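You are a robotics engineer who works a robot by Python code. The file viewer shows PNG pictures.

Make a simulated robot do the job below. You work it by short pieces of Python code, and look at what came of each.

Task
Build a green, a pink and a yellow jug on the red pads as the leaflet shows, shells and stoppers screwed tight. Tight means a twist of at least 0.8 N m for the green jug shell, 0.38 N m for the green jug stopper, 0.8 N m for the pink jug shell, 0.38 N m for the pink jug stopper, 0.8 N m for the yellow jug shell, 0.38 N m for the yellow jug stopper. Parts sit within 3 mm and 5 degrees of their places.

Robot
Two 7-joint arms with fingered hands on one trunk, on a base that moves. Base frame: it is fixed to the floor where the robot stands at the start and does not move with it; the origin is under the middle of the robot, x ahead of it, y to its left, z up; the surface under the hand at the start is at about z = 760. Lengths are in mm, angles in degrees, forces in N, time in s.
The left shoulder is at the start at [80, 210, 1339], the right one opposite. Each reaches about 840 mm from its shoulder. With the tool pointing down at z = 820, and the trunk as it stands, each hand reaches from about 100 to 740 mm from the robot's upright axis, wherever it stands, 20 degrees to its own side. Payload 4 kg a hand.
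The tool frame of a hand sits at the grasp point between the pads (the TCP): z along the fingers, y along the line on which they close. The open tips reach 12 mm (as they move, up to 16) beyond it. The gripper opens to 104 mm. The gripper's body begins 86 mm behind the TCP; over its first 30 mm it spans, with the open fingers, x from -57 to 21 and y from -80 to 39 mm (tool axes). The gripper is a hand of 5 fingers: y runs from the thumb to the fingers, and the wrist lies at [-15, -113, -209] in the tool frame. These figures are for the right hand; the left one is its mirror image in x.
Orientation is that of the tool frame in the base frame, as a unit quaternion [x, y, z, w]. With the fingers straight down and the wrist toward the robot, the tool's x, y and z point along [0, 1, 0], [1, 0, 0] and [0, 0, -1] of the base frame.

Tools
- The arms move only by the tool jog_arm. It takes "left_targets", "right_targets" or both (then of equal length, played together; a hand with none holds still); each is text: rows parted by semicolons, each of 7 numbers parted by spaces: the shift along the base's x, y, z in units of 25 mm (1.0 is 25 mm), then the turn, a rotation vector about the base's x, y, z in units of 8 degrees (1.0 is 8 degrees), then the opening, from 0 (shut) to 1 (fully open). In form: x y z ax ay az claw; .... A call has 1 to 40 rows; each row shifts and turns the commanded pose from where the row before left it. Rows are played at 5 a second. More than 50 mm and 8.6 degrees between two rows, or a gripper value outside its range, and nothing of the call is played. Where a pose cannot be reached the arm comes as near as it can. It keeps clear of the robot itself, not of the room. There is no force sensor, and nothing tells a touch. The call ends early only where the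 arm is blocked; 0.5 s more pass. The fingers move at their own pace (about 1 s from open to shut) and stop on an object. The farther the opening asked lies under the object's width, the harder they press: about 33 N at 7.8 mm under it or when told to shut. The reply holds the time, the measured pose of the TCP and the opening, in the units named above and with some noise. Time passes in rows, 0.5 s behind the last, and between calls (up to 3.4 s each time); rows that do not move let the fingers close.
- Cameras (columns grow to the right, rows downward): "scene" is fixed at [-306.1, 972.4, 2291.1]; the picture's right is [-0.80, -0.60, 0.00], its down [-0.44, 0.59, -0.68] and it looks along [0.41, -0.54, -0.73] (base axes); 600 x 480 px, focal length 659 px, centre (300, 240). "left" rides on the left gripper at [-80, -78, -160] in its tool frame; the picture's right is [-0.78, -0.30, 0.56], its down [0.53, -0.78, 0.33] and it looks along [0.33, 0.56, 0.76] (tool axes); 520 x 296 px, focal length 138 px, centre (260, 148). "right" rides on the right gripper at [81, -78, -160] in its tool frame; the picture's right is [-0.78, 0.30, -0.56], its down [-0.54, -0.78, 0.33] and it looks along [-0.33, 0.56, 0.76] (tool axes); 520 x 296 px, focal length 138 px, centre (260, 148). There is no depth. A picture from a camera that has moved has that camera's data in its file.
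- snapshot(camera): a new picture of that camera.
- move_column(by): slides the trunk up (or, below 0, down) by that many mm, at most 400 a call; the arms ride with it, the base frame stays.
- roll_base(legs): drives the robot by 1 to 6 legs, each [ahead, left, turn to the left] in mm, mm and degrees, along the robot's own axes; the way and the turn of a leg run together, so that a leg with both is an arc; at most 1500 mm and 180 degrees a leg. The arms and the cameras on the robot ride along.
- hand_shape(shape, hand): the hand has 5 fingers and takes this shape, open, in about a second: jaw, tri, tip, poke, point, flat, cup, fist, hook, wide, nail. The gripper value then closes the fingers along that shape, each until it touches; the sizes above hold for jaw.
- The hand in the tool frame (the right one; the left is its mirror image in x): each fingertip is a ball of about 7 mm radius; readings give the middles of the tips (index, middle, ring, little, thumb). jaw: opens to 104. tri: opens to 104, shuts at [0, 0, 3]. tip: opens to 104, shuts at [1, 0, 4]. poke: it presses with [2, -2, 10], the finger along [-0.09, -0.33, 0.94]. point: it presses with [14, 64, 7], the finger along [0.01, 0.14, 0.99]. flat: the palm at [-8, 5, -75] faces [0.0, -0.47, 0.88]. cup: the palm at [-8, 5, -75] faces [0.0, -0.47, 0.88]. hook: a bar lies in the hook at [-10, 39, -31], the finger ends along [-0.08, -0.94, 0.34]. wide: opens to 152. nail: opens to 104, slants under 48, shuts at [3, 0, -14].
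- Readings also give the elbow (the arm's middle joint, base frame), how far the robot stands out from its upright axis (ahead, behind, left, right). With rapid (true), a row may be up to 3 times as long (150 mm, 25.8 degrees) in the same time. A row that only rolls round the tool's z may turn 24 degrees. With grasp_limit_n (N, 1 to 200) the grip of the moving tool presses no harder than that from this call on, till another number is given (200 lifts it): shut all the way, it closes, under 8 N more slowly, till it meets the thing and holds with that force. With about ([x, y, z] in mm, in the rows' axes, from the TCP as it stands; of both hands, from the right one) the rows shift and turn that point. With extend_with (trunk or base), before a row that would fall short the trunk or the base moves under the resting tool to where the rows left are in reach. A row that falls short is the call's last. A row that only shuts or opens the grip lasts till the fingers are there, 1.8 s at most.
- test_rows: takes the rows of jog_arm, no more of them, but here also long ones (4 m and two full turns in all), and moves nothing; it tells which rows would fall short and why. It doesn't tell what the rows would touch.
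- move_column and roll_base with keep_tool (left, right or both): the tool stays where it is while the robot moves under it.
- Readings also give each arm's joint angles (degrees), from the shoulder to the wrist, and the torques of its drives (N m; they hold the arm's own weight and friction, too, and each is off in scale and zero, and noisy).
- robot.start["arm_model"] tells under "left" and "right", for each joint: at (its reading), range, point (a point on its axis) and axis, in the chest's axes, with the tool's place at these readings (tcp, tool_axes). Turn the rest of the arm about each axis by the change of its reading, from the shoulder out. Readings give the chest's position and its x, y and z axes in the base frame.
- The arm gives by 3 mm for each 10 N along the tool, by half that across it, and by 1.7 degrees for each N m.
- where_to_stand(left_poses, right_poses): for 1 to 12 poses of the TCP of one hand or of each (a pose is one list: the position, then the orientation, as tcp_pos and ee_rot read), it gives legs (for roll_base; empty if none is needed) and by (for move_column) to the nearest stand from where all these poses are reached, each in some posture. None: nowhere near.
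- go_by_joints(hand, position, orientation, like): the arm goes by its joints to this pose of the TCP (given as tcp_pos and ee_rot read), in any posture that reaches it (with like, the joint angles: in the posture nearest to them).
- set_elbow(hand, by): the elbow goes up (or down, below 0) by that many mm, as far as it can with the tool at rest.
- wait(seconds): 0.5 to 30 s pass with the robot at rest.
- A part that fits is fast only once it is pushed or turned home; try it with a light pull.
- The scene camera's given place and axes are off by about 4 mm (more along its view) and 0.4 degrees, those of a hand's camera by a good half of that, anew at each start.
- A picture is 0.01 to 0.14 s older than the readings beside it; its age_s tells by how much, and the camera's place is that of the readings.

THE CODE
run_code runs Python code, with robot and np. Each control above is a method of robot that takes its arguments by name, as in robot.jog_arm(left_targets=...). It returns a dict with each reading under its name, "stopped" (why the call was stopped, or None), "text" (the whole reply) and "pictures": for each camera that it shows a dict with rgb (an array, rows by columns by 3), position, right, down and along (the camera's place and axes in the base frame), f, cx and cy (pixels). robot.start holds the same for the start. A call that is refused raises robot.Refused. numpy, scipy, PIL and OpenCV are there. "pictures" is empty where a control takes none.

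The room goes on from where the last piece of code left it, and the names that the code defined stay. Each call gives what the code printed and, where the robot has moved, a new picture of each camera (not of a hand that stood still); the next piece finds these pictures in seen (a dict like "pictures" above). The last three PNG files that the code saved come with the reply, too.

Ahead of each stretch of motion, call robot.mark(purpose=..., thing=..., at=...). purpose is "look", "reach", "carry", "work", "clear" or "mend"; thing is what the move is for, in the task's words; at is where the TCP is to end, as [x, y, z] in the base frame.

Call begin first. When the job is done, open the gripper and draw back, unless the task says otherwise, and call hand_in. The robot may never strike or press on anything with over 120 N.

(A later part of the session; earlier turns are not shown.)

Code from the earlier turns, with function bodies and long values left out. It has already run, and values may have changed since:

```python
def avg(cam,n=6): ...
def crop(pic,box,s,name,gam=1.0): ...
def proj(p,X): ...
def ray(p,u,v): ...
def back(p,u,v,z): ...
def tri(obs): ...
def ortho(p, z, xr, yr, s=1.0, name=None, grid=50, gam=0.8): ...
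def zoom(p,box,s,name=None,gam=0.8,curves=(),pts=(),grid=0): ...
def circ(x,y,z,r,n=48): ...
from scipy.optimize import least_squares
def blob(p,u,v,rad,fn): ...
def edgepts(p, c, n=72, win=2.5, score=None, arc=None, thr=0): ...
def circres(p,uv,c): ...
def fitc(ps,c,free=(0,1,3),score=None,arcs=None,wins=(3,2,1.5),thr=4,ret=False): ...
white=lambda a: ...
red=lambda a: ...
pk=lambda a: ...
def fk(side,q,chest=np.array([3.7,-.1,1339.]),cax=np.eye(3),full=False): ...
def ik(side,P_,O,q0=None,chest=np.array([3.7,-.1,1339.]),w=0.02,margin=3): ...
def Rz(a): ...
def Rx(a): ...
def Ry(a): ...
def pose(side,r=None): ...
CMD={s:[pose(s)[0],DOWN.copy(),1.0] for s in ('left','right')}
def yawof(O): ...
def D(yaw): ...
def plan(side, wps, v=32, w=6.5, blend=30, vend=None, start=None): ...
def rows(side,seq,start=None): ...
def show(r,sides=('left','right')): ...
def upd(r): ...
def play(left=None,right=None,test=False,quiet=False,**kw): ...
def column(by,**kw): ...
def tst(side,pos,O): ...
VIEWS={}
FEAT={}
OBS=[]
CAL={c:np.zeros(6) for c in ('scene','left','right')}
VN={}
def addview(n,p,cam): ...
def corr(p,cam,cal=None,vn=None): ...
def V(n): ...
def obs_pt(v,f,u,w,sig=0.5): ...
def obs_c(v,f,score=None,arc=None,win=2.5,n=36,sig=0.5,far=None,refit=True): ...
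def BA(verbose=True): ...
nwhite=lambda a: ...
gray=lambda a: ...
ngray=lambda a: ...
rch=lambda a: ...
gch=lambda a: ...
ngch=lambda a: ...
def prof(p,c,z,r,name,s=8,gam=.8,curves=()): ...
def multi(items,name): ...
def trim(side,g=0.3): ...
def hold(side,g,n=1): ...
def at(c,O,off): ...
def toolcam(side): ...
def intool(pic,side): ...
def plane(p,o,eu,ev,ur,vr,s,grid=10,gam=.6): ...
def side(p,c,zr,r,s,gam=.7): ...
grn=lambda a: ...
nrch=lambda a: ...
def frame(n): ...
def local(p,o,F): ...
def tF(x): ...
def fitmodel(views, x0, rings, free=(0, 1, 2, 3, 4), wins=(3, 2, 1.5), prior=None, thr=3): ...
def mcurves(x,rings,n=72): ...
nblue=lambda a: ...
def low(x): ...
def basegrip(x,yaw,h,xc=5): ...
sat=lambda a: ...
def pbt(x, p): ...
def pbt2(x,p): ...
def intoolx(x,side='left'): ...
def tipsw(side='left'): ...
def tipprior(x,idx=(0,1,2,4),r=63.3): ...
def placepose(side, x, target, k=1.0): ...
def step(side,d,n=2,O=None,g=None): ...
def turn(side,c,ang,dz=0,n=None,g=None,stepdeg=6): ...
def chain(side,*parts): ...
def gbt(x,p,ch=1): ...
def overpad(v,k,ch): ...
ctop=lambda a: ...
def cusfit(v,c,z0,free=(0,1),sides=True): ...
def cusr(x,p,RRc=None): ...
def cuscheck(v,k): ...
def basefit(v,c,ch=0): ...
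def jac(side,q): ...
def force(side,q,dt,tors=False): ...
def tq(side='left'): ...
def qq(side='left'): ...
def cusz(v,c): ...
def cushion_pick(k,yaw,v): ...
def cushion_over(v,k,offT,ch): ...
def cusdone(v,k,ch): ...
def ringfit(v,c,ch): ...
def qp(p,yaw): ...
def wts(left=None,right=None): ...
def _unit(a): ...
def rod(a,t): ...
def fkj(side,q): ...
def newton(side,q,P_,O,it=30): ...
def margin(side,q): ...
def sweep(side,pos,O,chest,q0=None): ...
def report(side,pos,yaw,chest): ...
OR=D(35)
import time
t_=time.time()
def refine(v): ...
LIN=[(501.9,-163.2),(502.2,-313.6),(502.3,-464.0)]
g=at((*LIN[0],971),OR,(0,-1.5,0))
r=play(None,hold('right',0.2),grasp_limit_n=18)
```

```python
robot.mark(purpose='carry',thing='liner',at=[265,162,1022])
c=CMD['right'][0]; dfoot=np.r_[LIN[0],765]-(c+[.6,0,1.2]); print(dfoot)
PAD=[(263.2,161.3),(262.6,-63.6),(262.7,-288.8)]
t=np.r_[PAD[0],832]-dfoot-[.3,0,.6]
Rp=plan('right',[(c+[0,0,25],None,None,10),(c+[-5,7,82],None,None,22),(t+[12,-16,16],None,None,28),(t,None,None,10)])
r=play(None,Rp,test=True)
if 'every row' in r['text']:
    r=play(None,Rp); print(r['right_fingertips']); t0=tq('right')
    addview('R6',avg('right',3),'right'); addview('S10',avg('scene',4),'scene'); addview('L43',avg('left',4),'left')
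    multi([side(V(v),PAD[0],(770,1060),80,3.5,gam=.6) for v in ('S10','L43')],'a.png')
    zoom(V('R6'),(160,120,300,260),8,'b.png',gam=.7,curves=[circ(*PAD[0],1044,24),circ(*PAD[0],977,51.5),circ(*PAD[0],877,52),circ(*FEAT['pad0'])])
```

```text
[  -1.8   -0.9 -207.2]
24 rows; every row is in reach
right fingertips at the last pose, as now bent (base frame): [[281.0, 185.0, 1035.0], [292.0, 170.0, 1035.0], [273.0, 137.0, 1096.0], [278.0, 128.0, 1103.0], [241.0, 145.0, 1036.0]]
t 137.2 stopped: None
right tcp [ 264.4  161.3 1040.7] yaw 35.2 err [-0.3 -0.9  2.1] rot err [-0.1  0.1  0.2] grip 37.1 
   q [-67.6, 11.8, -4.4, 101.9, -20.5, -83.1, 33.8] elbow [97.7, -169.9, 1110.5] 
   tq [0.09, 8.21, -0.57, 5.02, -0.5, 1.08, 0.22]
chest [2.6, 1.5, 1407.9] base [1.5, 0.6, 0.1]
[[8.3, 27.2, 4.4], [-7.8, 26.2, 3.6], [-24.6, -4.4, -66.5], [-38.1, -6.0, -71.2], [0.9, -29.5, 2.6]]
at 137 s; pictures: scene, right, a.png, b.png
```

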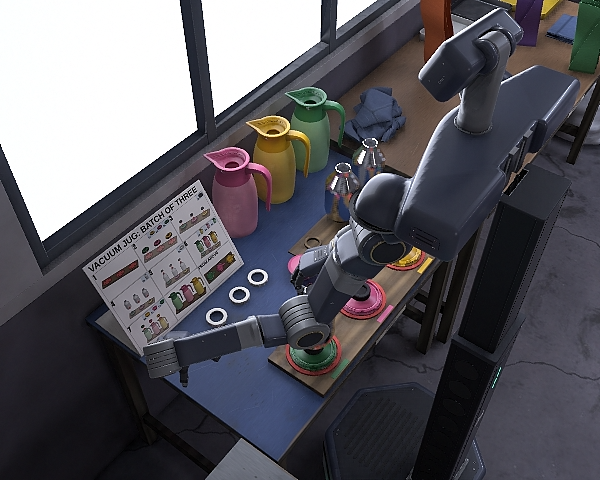

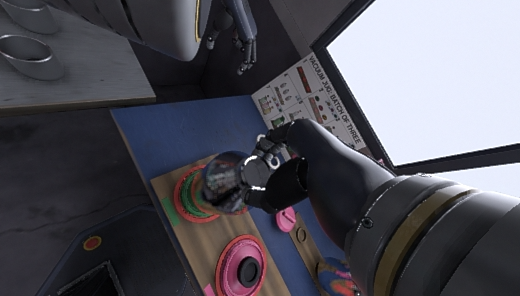

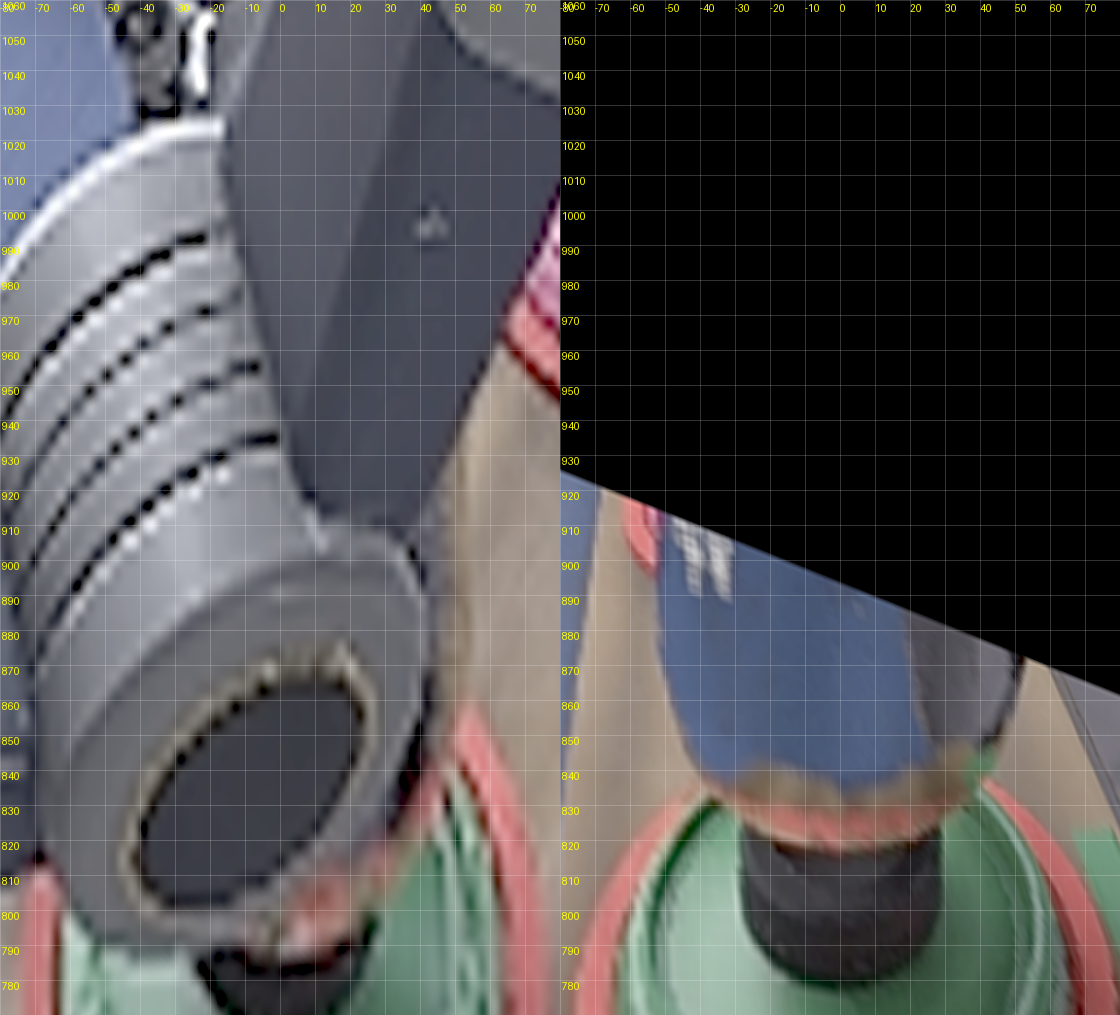

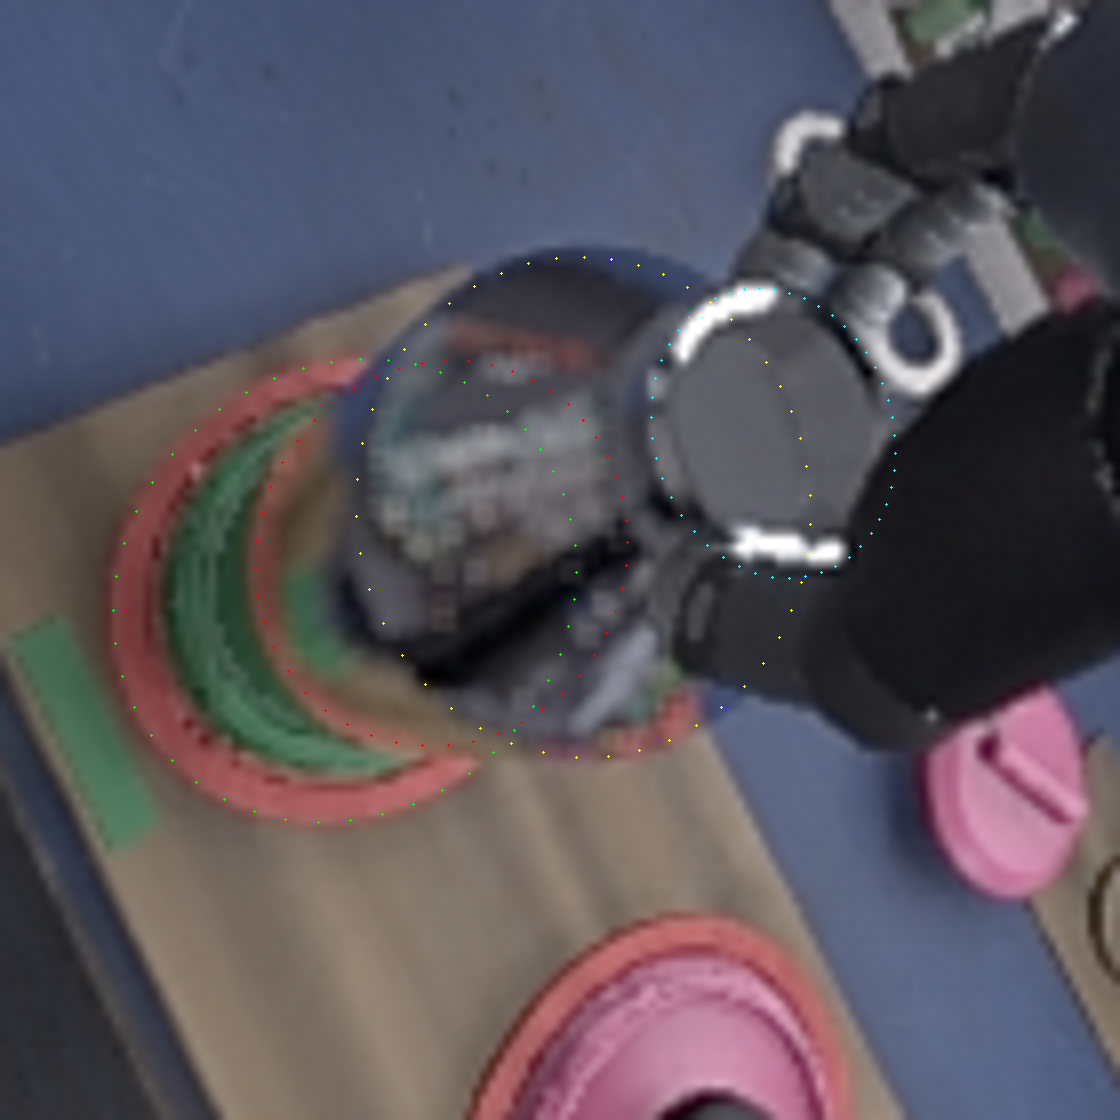

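```python
obs_c('R6','pad0',rch,arc=(110,270),n=50); obs_c('R6','pad1',rch,n=50); print(refine('R6'))
for i in range(3): obs_c('L43','sealo%d'%i,white); obs_c('L43','seali%d'%i,nwhite)
obs_c('L43','pad0',rch,n=50,arc=(0,180)); print(refine('L43'))
multi([ortho(V('R6'),875,(PAD[0][0]-80,PAD[0][0]+70),(PAD[0][1]-80,PAD[0][1]+80),5,grid=10,gam=.5),ortho(V('R6'),774,(LIN[0][0]-40,LIN[0][0]+40),(LIN[0][1]-40,LIN[0][1]+40),6,grid=10,gam=.5),ortho(V('S10'),774,(LIN[0][0]-40,LIN[0][0]+40),(LIN[0][1]-40,LIN[0][1]+40),6,grid=10,gam=.5)],'a.png')
side(V('L43'),PAD[0],(770,920),80,7,gam=.5).save('b.png')
```

```text
[ 0.1  0.3  0.5 -0.   0.   0. ]
[-0.  -0.1  0.4 -0.  -0.   0. ]
at 137 s; pictures: a.png, b.png
```

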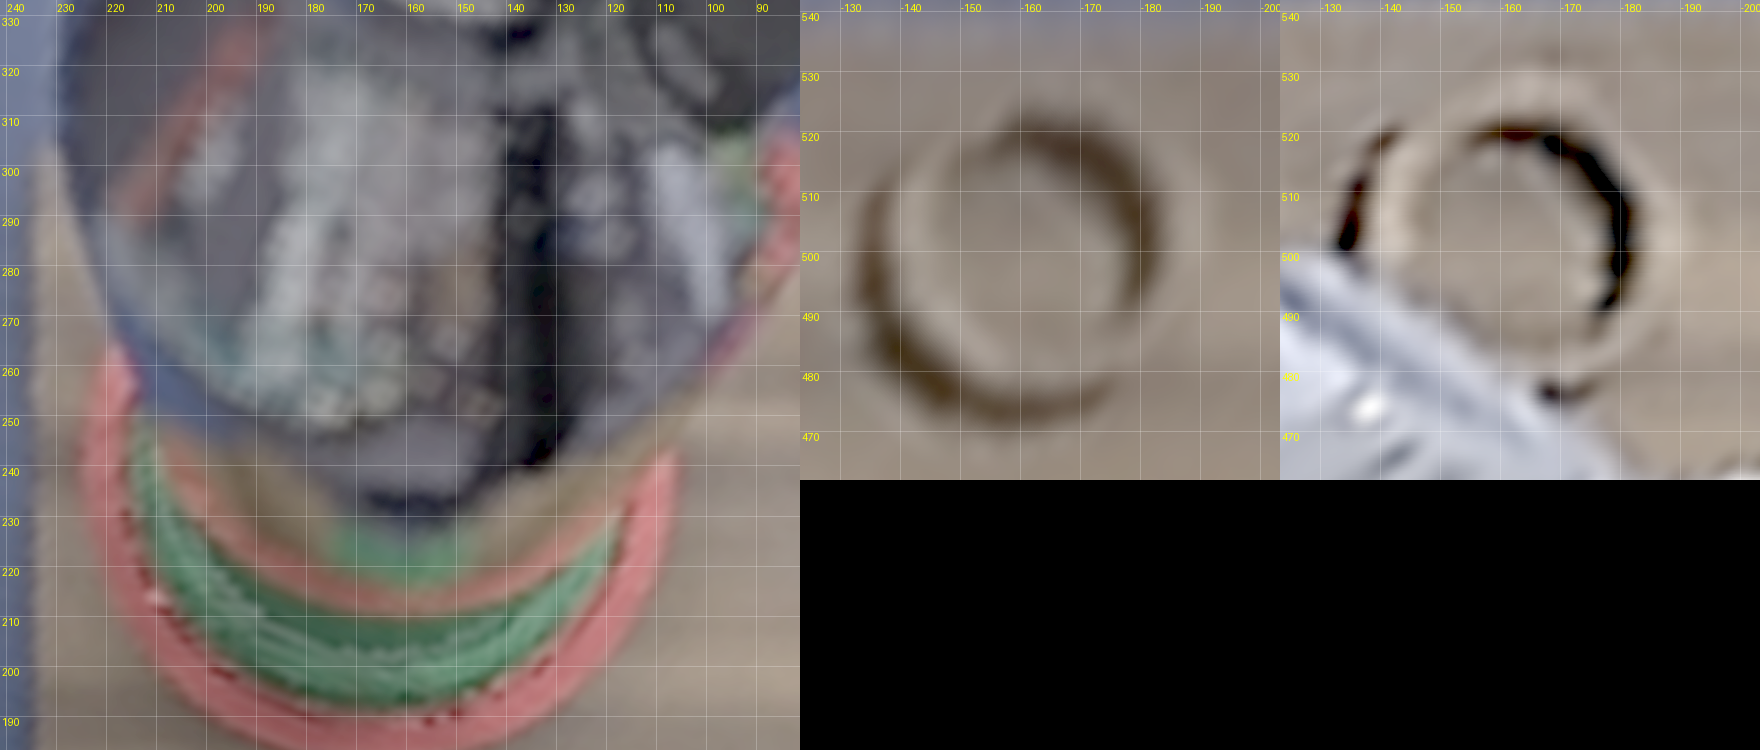

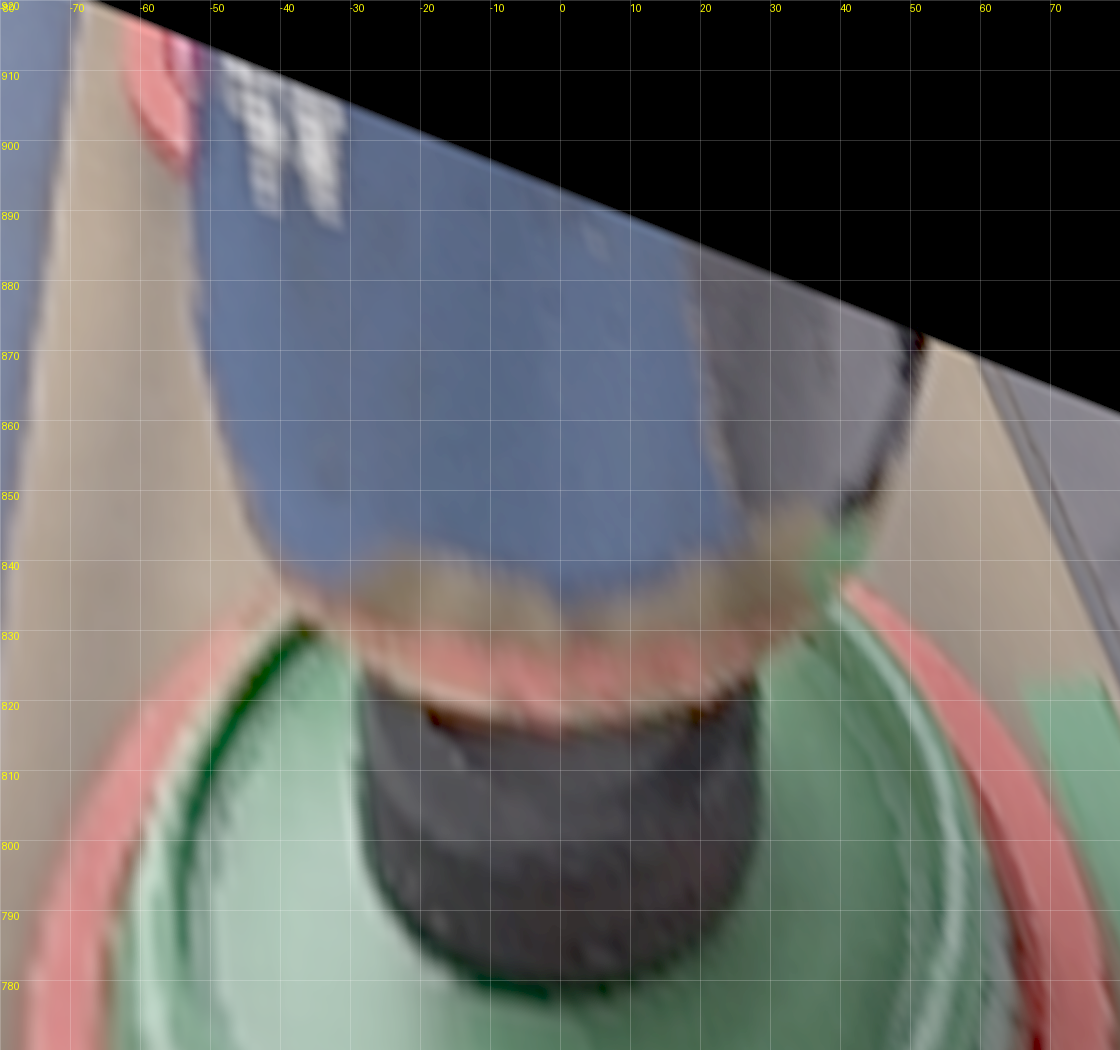

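```python
r=play(None,chain('right',lambda:step('right',(0.4,0.6,-8),2),lambda:step('right',(0,0,-14),6))); print(force('right',qq('right'),tq('right')-t0),r['right_fingertips'])
addview('L44',avg('left',4),'left'); VN['L44']=VN['L43'].copy(); addview('R7',avg('right',3),'right')
multi([side(V(v),PAD[0],(770,920),80,5,gam=.5) for v in ('L43','L44')],'a.png')
```

```text
t 139.1 stopped: None
right tcp [ 263.2  163.2 1021.6] yaw 35.2 err [-1.9  0.4  5. ] rot err [ 0.2 -0.1  0.2] grip 36.9 
   q [-67.4, 10.2, -4.7, 99.7, -20.9, -79.4, 35.3] elbow [92.4, -180.6, 1108.8] 
   tq [0.41, 5.13, -0.53, 2.33, -0.1, 0.26, 0.05]
chest [2.2, 1.4, 1408.0] base [1.5, 0.6, 0.1]
(array([0.1, 0.9, 6.9]), array([ 0.2,  0.1, -0.1, -0. ,  0.1,  0.1, -0.1])) [[7.6, 25.8, 4.5], [-9.7, 25.3, 4.1], [-24.6, -4.4, -66.5], [-38.1, -6.0, -71.2], [0.1, -30.2, 3.4]]
at 139 s; pictures: scene, right, a.png
```

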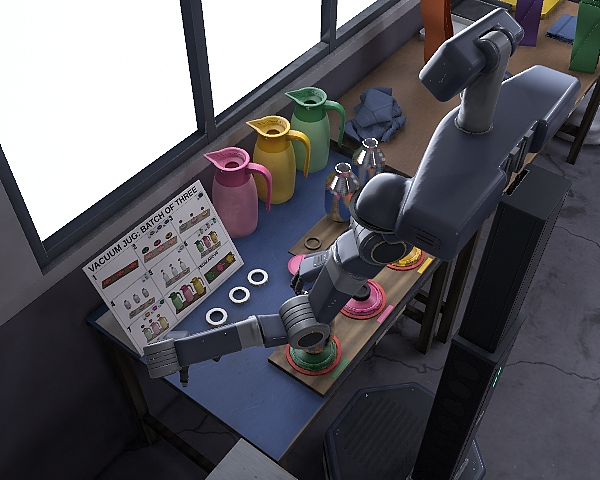

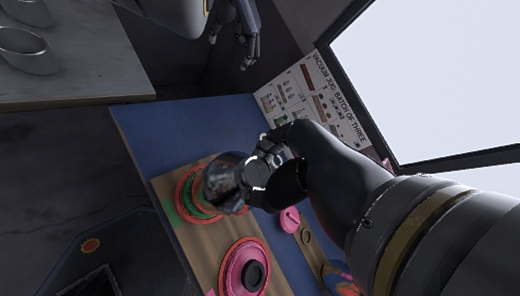

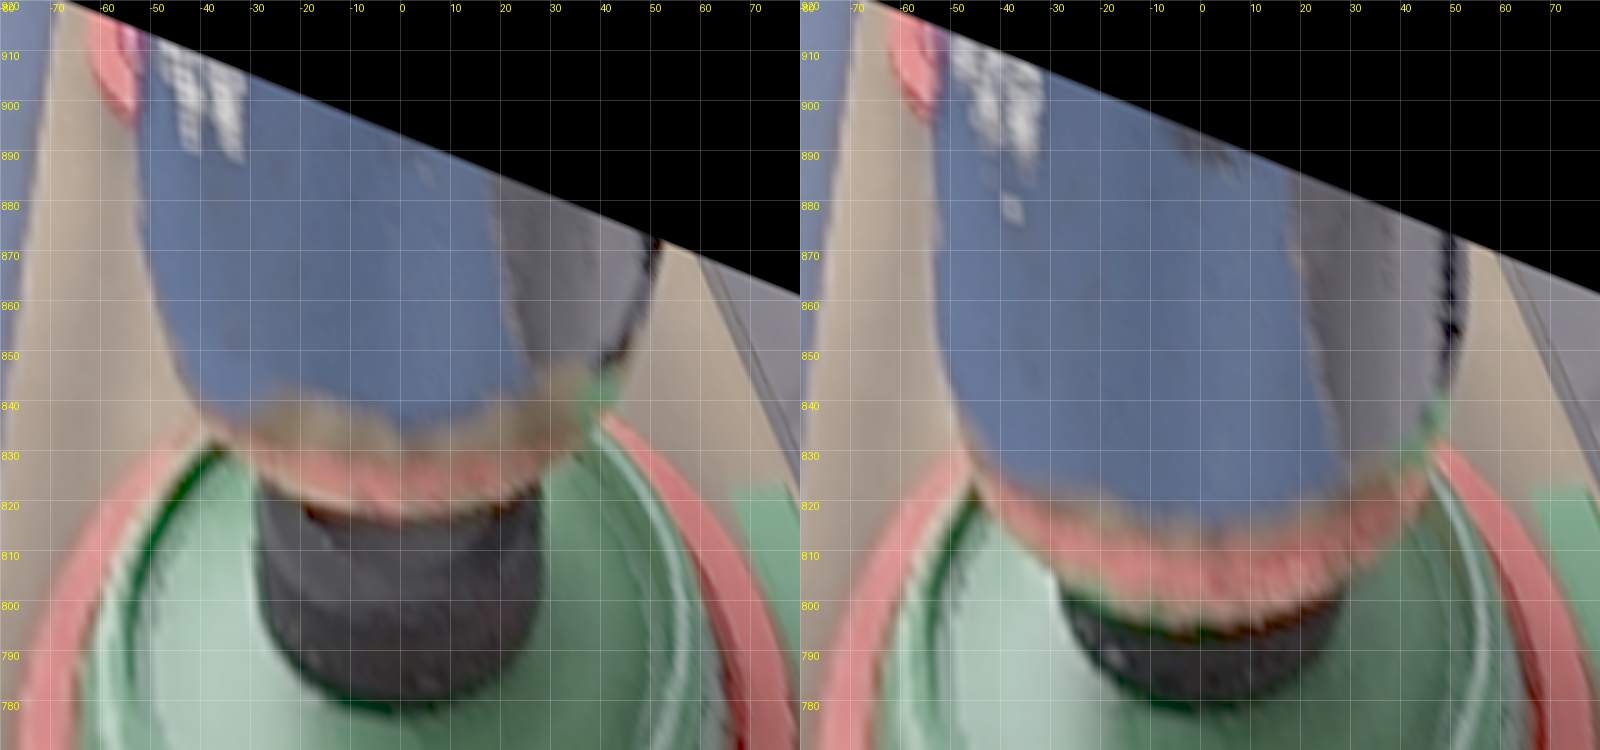

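```python
robot.mark(purpose='work',thing='liner',at=[264,162,1020])
r=play(None,step('right',(0,0,-6),2)); print(force('right',qq('right'),tq('right')-t0))
robot.mark(purpose='clear',thing='liner',at=[265,162,1070])
play(None,chain('right',lambda:step('right',(-0.8,0,10),2),lambda:hold('right',CMD['right'][2],1),lambda:hold('right',0.72)),quiet=True)
robot.mark(purpose='reach',thing='liner',at=[502,-314,971])
c=CMD['right'][0]; OR=D(30); g=at((*LIN[1],971),OR,(0,-0.3,0))
Rp=plan('right',[(c+[0,0,45],None,None,18),(g+[-25,45,85],OR,0.72,38),(g+[0,0,40],None,None,20)])
r=play(None,Rp)
addview('R8',avg('right',3),'right'); addview('S11',avg('scene',4),'scene'); addview('L45',avg('left',3),'left'); VN['L45']=VN['L43'].copy()
obs_c('R8','pad2',rch,arc=(-50,70),n=40); obs_c('R8','pad1',rch,arc=(-90,20),n=40); obs_c('R8','sealo2',white); obs_c('R8','seali2',nwhite); print(refine('R8'))
multi([ortho(V('R8'),977,(LIN[1][0]-40,LIN[1][0]+40),(LIN[1][1]-40,LIN[1][1]+40),6,grid=10),side(V('S11'),PAD[0],(770,1060),80,3,gam=.6),side(V('L45'),PAD[0],(770,920),80,4,gam=.5)],'a.png')
```

```text
t 140.0 stopped: None
right tcp [ 265.4  163.8 1019.7] yaw 35.3 err [0.3 1.  9.1] rot err [ 0.7 -0.2  0.3] grip 37.9 
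   q [-67.2, 10.2, -4.6, 99.4, -20.6, -78.6, 35.2] elbow [95.4, -177.8, 1110.1] 
   tq [1.04, 1.69, -0.26, -0.85, 0.22, -0.44, -0.04]
chest [1.5, 0.5, 1409.5] base [1.5, 0.6, 0.1]
(array([-1. ,  0.4, 15.6]), array([ 0.5, -0. , -0.1,  0.1,  0.2,  0.1, -0.1]))
t 147.3 stopped: None
right tcp [ 502.2 -315.8 1012.1] yaw 30.2 err [-0.3 -2.3  1.1] rot err [-0.2 -0.   0.2] grip 77.8 
   q [-3.4, 26.1, 43.8, 84.7, 16.7, -90.1, -67.5] elbow [197.7, -188.9, 1134.5] 
   tq [-0.18, 8.54, -2.01, 4.82, 0.81, 0.48, 0.21]
chest [3.4, 0.7, 1408.2] base [1.5, 0.6, 0.1]
[ 0.  -0.2  0.5 -0.   0.  -0. ]
at 147 s; pictures: scene, right, a.png
```

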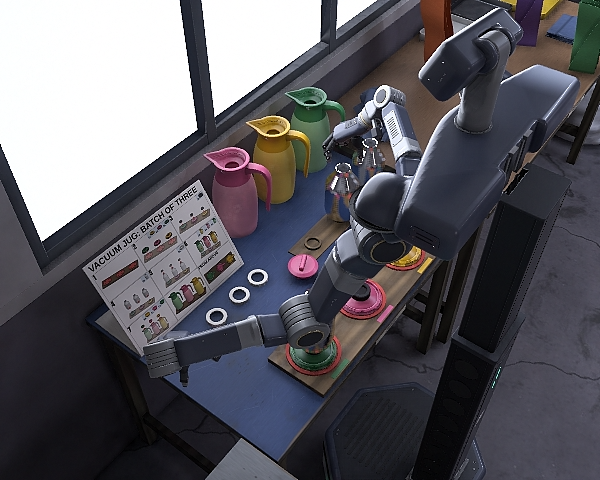

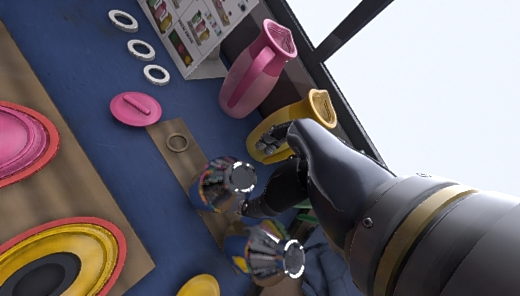

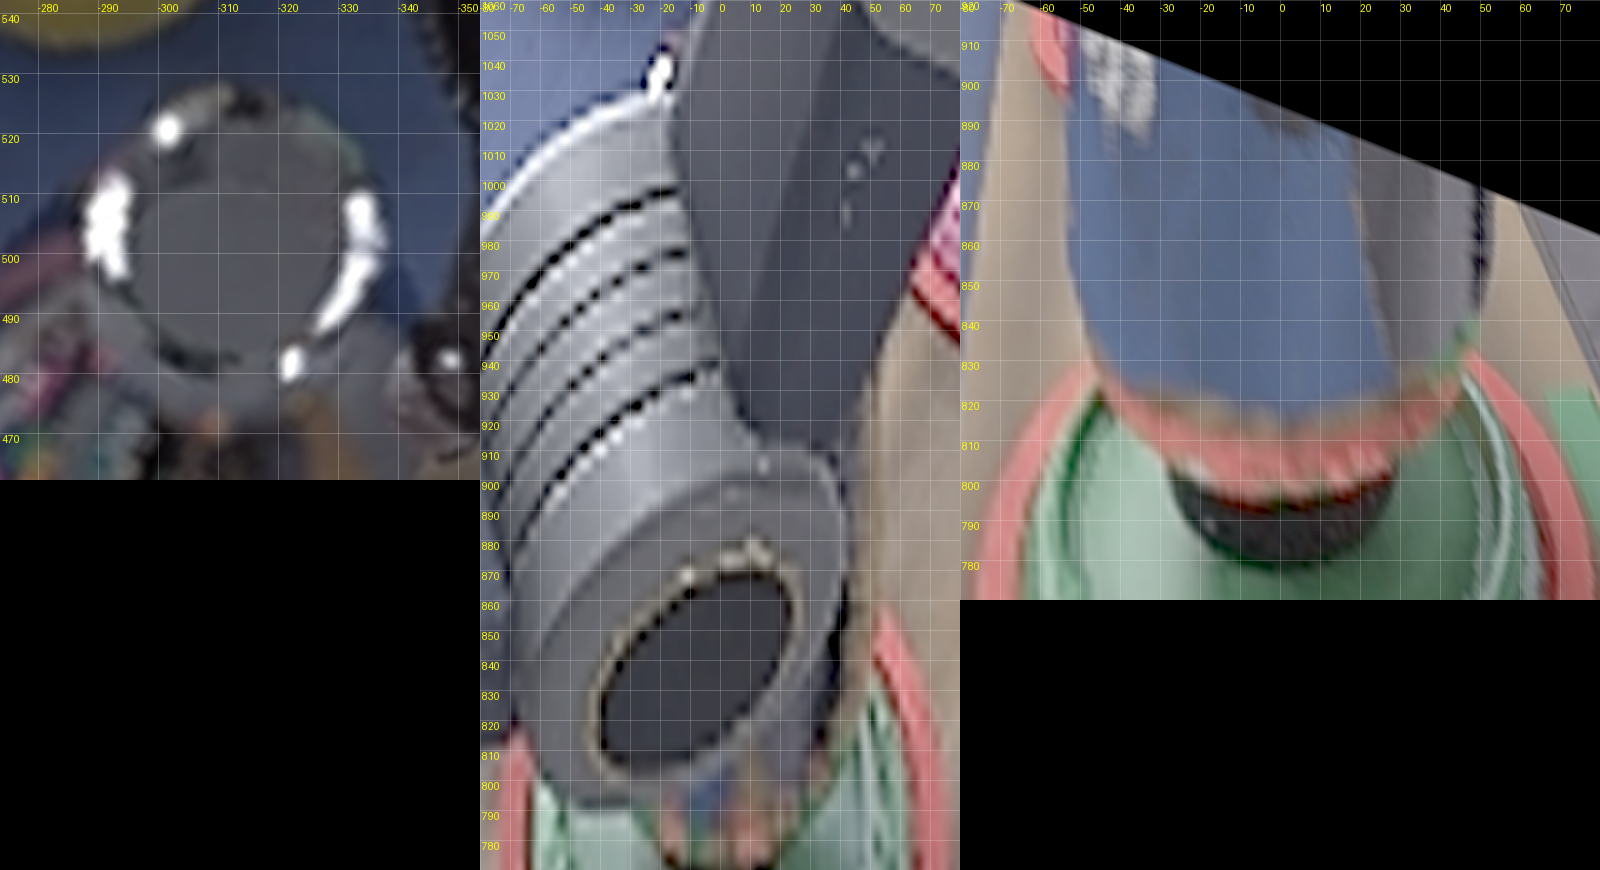

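```python
LIN[1]=(502.5,-313.0)
def liner_go(k,vs):
    g=at((*LIN[k],970.5),OR,(1,0,0))
    play(None,plan('right',[(g,OR,0.7,14)]),quiet=True); e1=pose('right')[0]-g
    r=play(None,hold('right',0.2),grasp_limit_n=18); e2=pose('right')[0]-g
    addview(vs[0],avg('right',2),'right')
    im=ortho(V(vs[0]),977,(LIN[k][0]-40,LIN[k][0]+40),(LIN[k][1]-40,LIN[k][1]+40),5,grid=10)
    if not 34<r['right_grip_width']<46: im.save('a.png'); return None
    robot.mark(purpose='carry',thing='liner',at=[*PAD[k],1022])
    c=CMD['right'][0]; dfoot=np.r_[LIN[k],765]-(c+(e1+e2)/4); print('foot',dfoot)
    t=np.r_[PAD[k],832]-dfoot-[0,0,.6]; u=_unit(np.r_[(c-t)[:2],0])
    Rp=plan('right',[(c+[0,0,25],None,None,10),(c-u*8+[0,0,82],None,None,22),(t+u*20+[0,0,16],None,None,28),(t,None,None,10)])
    r=play(None,Rp,test=True)
    if 'every row' not in r['text']: return None
    r=play(None,Rp)
    addview(vs[1],avg('right',3),'right'); addview(vs[2],avg('scene',4),'scene')
    a=yawof(OR)-35
    obs_c(vs[1],'pad%d'%k,rch,arc=(a+110,a+270),n=50)
    if k==1: obs_c(vs[1],'pad2',rch,n=50)
    print(refine(vs[1]))
    multi([im,ortho(V(vs[1]),875,(PAD[k][0]-80,PAD[k][0]+70),(PAD[k][1]-80,PAD[k][1]+80),5,grid=10,gam=.5),side(V(vs[2]),PAD[k],(770,1000),80,3.5,gam=.6)],'a.png')
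    return tq('right')
t0=liner_go(1,('R9','R10','S12'))
```

```text
t 150.5 stopped: None
right tcp [ 501.3 -313.2  971.8] yaw 30.0 err [-1.7  0.7  1.3] rot err [-0.2 -0.  -0. ] grip 38.7 
   q [-4.8, 24.1, 46.3, 79.5, 17.7, -83.7, -70.8] elbow [187.3, -188.2, 1128.4] 
   tq [0.36, 8.87, -1.95, 4.89, 0.85, 0.33, 0.17]
chest [3.6, 0.6, 1408.0] base [1.5, 0.6, 0.1]
foot [   0.4    0.5 -206.2]
22 rows; every row is in reach
right fingertips at the last pose, as now bent (base frame): [[280.0, -43.0, 1035.0], [287.0, -58.0, 1035.0], [268.0, -89.0, 1101.0], [273.0, -99.0, 1106.0], [235.0, -79.0, 1036.0]]
t 155.3 stopped: None
right tcp [ 261.   -64.6 1039. ] yaw 30.1 err [-1.2 -0.5  1.4] rot err [-0.2 -0.   0.1] grip 37.9 
   q [-38.8, -31.1, -0.8, 133.8, -6.7, -66.1, 9.9] elbow [-53.7, -319.4, 1162.1] 
   tq [0.19, -0.63, -0.7, 5.99, -0.05, 1.2, 0.2]
chest [1.9, 0.8, 1408.0] base [1.5, 0.6, 0.1]
[-0.2  0.5  0.3 -0.  -0.  -0. ]
at 155 s; pictures: scene, right, a.png
```

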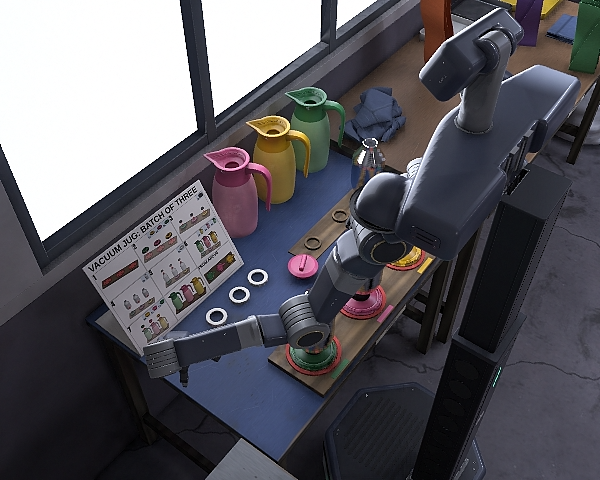

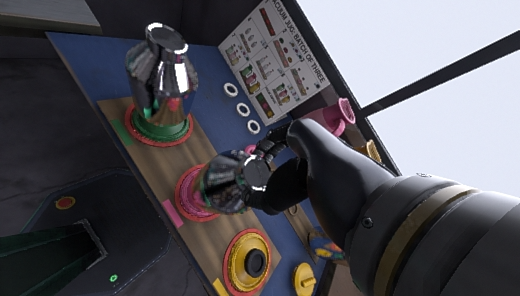

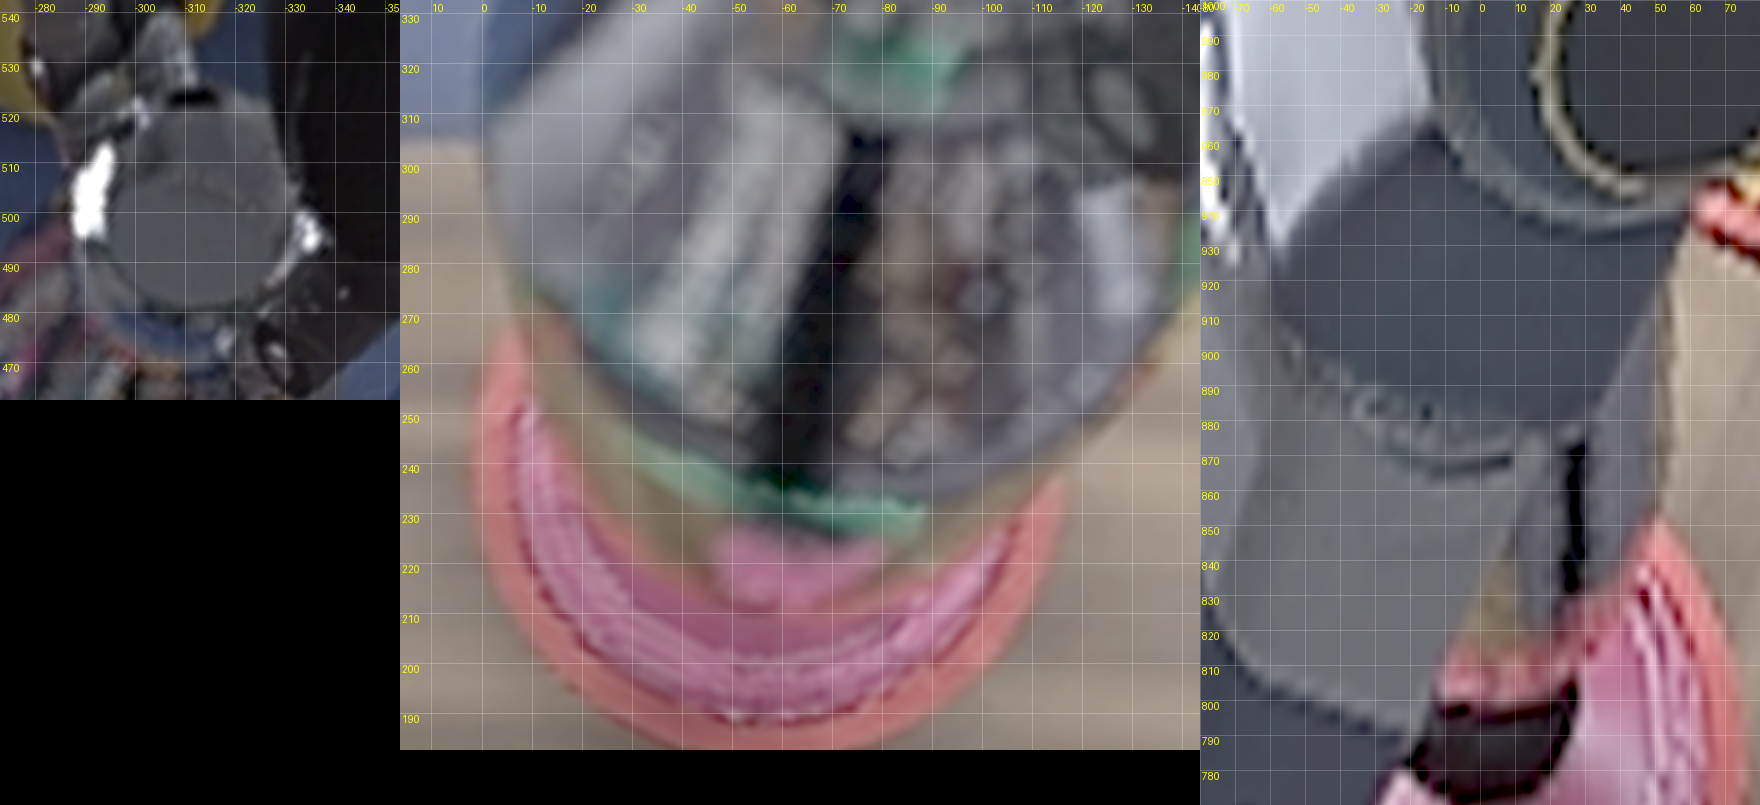

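```python
robot.mark(purpose="carry",thing="glass liner for the pink jug",at=[263,-64,1020])
r=play(None,chain('right',lambda:step('right',(1,0.3,-8),2),lambda:step('right',(0,0,-14),6)))
print(pose('right')[0], CMD['right'][0])
print(force('right',qq('right'),tq('right')-t0))
import inspect
```

```text
t 157.3 stopped: None
right tcp [ 261.7  -62.5 1019.9] yaw 30.0 err [-1.6  1.3  4.3] rot err [ 0.1 -0.2 -0. ] grip 37.9 
   q [-38.6, -32.0, -1.1, 130.4, -7.2, -61.6, 10.6] elbow [-56.2, -315.6, 1165.5] 
   tq [0.28, -1.09, -1.0, 3.36, -0.11, 0.39, 0.2]
chest [1.4, 0.9, 1408.2] base [1.5, 0.6, 0.1]
[ 261.7  -62.5 1019.9] [ 263.2  -63.8 1015.6]
(array([-0.4, -0.5,  6.6]), array([ 0.1,  0.9, -0.3, -0. , -0.1, -0.2,  0. ]))
at 157 s; pictures: scene, right
```

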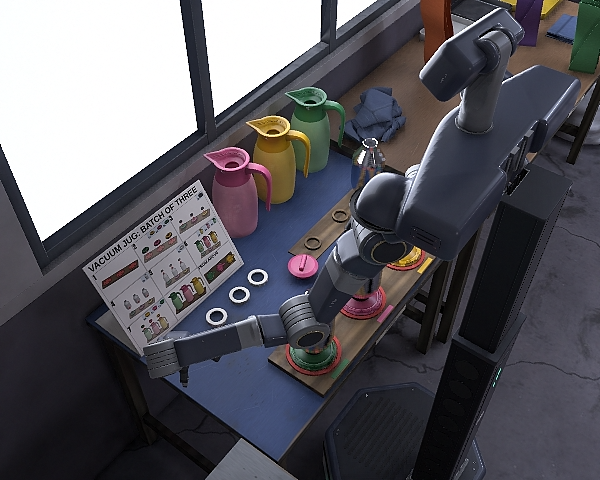

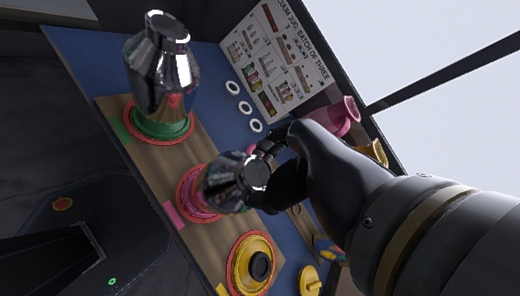

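```python
robot.mark(purpose="work",thing="glass liner for the pink jug",at=[262,-63,1019])
r=play(None,step('right',(0,0,-5),2)); print(force('right',qq('right'),tq('right')-t0))
robot.mark(purpose="clear",thing="glass liner for the pink jug",at=[262,-63,1065])
r=play(None,chain('right',lambda:step('right',(-0.5,0.5,8),2),lambda:hold('right',0.72,1)))
addview('R11',avg('right',2),'right')
print(OR, yawof(OR))
pg=at((*LIN[2],971),OR,(0,-0.3,0))+[0,0,40]
c=CMD['right'][0]
Rp=plan('right',[(c+[0,0,45],None,None,16),((c+pg)/2+[0,0,40],None,None,34),(pg+[0,0,15],None,0.7,34),(pg,None,0.7,16)])
play(None,Rp,test=True)
```

```text
t 157.9 stopped: None
right tcp [ 262.8  -62.5 1019. ] yaw 30.0 err [-0.4  1.3  8.4] rot err [ 0.1 -0.2 -0. ] grip 38.5 
   q [-38.6, -32.0, -1.1, 130.1, -7.1, -61.2, 10.6] elbow [-56.2, -315.6, 1165.5] 
   tq [0.17, -2.59, -0.93, 0.18, 0.12, -0.11, 0.11]
chest [0.8, 0.5, 1409.4] base [1.5, 0.6, 0.1]
(array([-1.7, -1.9, 15. ]), array([ 0.1,  0.6, -0.1, -0. ,  0. , -0.1, -0. ]))
t 160.0 stopped: None
right tcp [ 262.3  -62.6 1017.9] yaw 30.1 err [-0.4  0.7 -0.7] rot err [-0.1 -0.2  0.1] grip 74.0 
   q [-38.5, -32.1, -1.4, 130.3, -7.4, -61.7, 10.8] elbow [-56.7, -318.2, 1164.0] 
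   tq [0.17, -0.67, -0.58, 5.18, -0.13, 0.92, 0.17]
chest [0.9, 0.7, 1409.1] base [1.5, 0.6, 0.1]
[[-0.5  0.9  0. ]
 [ 0.9  0.5  0. ]
 [ 0.   0.  -1. ]] 29.999999999999996
20 rows; every row is in reach
right fingertips at the last pose, as now bent (base frame): [[536.0, -434.0, 1009.0], [545.0, -449.0, 1009.0], [509.0, -489.0, 1068.0], [513.0, -499.0, 1075.0], [463.0, -486.0, 1010.0]]
at 160 s; pictures: scene, right
```

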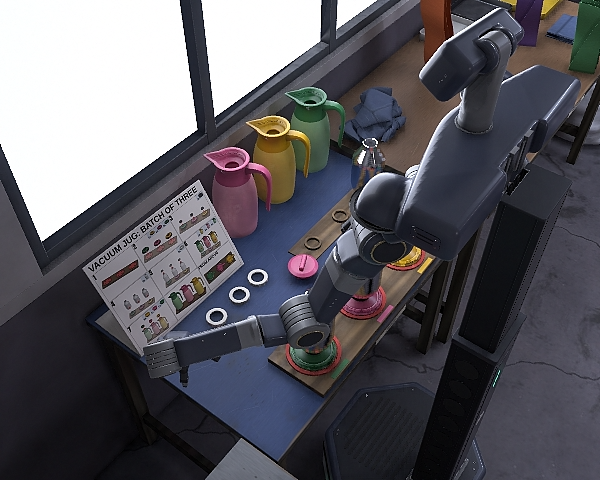

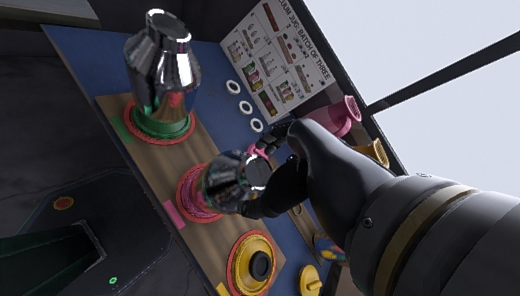

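```python
robot.mark(purpose="reach",thing="glass liner for the yellow jug",at=[502,-464,971])
r=play(None,Rp)
addview('R12',avg('right',3),'right'); addview('S13',avg('scene',4),'scene')
v=V('R12')
im=ortho(v,977,(LIN[2][0]-50,LIN[2][0]+50),(LIN[2][1]-50,LIN[2][1]+50),5,grid=10)
multi([im,side(V('S13'),PAD[1],(770,1060),80,2.5,gam=.6)],'a.png')
```

```text
t 164.4 stopped: None
right tcp [ 501.6 -464.5 1012.5] yaw 30.1 err [-1.  -0.6  1.5] rot err [-0.1 -0.2  0.1] grip 72.8 
   q [20.7, 44.6, 47.8, 60.6, 5.8, -93.4, -88.8] elbow [270.5, -267.1, 1186.6] 
   tq [-0.1, 11.47, -2.2, 3.75, 0.92, 0.23, 0.17]
chest [4.4, 0.7, 1408.7] base [1.5, 0.6, 0.1]
at 164 s; pictures: scene, right, a.png
```

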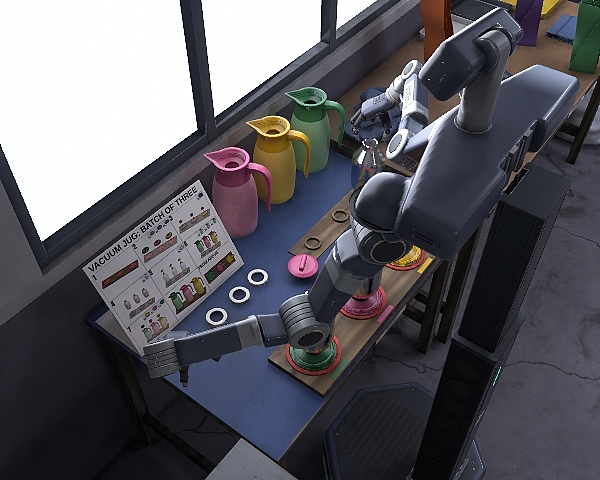

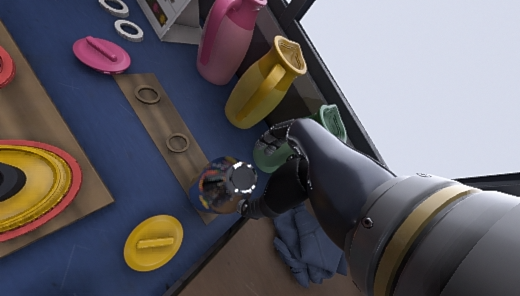

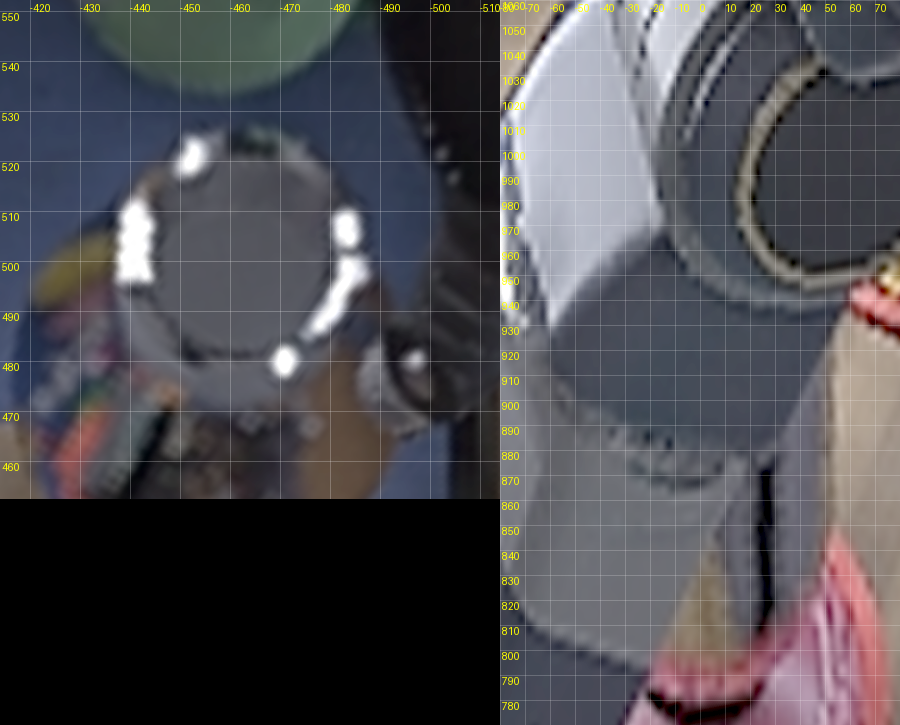

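```python
LIN[2]=(502.3,-463.0) if isinstance(LIN,list) else LIN[2]
print(LIN)
g=at((*LIN[2],970.5),OR,(1,0,0))
play(None,plan('right',[(g,OR,0.7,14)]),quiet=True); e1=pose('right')[0]-g
r=play(None,hold('right',0.2),grasp_limit_n=18); e2=pose('right')[0]-g
addview('R13',avg('right',2),'right')
ortho(V('R13'),977,(LIN[2][0]-40,LIN[2][0]+40),(LIN[2][1]-40,LIN[2][1]+40),5,'a.png',grid=10)
c=CMD['right'][0]; dfoot=np.r_[LIN[2],765]-(c+(e1+e2)/4); print('foot',dfoot,e1,e2)
t=np.r_[PAD[2],832]-dfoot-[0,0,.6]; u=_unit(np.r_[(c-t)[:2],0])
Rp=plan('right',[(c+[0,0,25],None,None,10),(c-u*8+[0,0,82],None,None,22),(t+u*20+[0,0,16],None,None,28),(t,None,None,10)])
r=play(None,Rp,test=True)
```

```text
[(501.9, -163.2), (502.5, -313.0), (502.3, -463.0)]
t 168.2 stopped: None
right tcp [ 504.  -462.8  971.5] yaw 30.0 err [1.2 1.1 1. ] rot err [ 0.  0. -0.] grip 40.0 
   q [21.9, 42.7, 47.9, 55.0, 6.9, -87.3, -91.3] elbow [265.0, -271.5, 1181.0] 
   tq [0.4, 12.35, -2.2, 4.67, 1.14, 0.01, 0.16]
chest [4.9, 0.2, 1408.7] base [1.5, 0.6, 0.1]
foot [  -1.1    0.9 -206.1] [ 1.2 -1.1  1.4] [1.2 1.1 1. ]
20 rows; every row is in reach
right fingertips at the last pose, as now bent (base frame): [[283.0, -268.0, 1035.0], [291.0, -284.0, 1035.0], [272.0, -313.0, 1104.0], [277.0, -324.0, 1109.0], [238.0, -304.0, 1036.0]]
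at 168 s; pictures: scene, right, a.png
```

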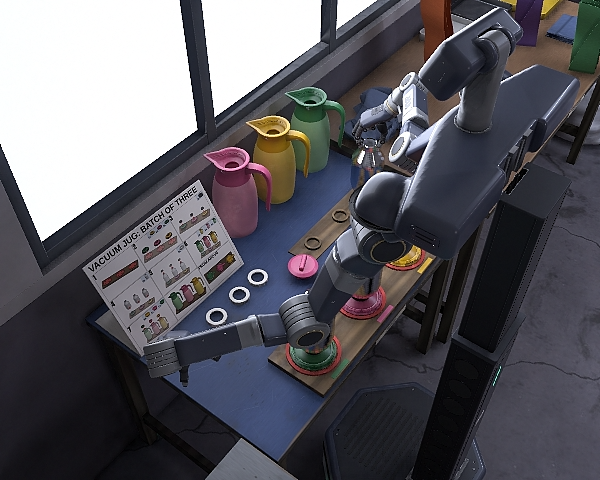

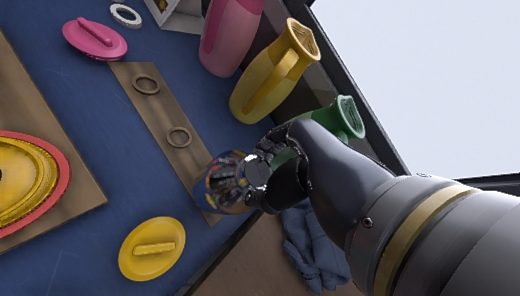

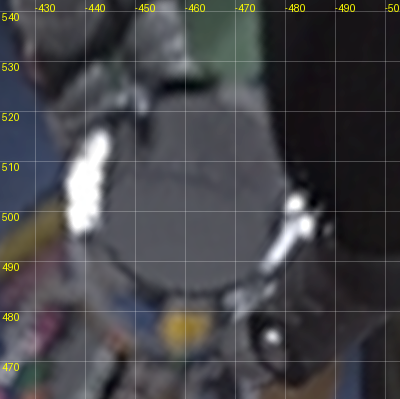

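```python
robot.mark(purpose='carry',thing='glass liner for the yellow jug',at=[*PAD[2],1022])
r=play(None,Rp)
addview('R14',avg('right',3),'right'); addview('S14',avg('scene',4),'scene')
a=yawof(OR)-35; k=2
obs_c('R14','pad2',rch,arc=(a+110,a+270),n=50)
print(refine('R14'))
multi([ortho(V('R14'),875,(PAD[k][0]-80,PAD[k][0]+70),(PAD[k][1]-80,PAD[k][1]+80),5,grid=10,gam=.5),side(V('S14'),PAD[k],(770,1000),80,3.5,gam=.6)],'a.png')
t0=tq('right')
```

```text
t 172.9 stopped: None
right tcp [ 262.8 -289.9 1040.8] yaw 30.0 err [-1.  -0.2  3.3] rot err [-0.2 -0.  -0. ] grip 38.6 
   q [-7.2, -28.0, 49.3, 126.1, 54.0, -87.0, -58.6] elbow [-70.9, -213.0, 1149.0] 
   tq [0.41, -0.53, 0.41, 4.87, 0.99, 0.6, 0.17]
chest [1.4, 0.6, 1408.6] base [1.5, 0.6, 0.1]
[ 0.3  0.7 -0.2 -0.2  0.  -0.1]
at 173 s; pictures: scene, right, a.png
```

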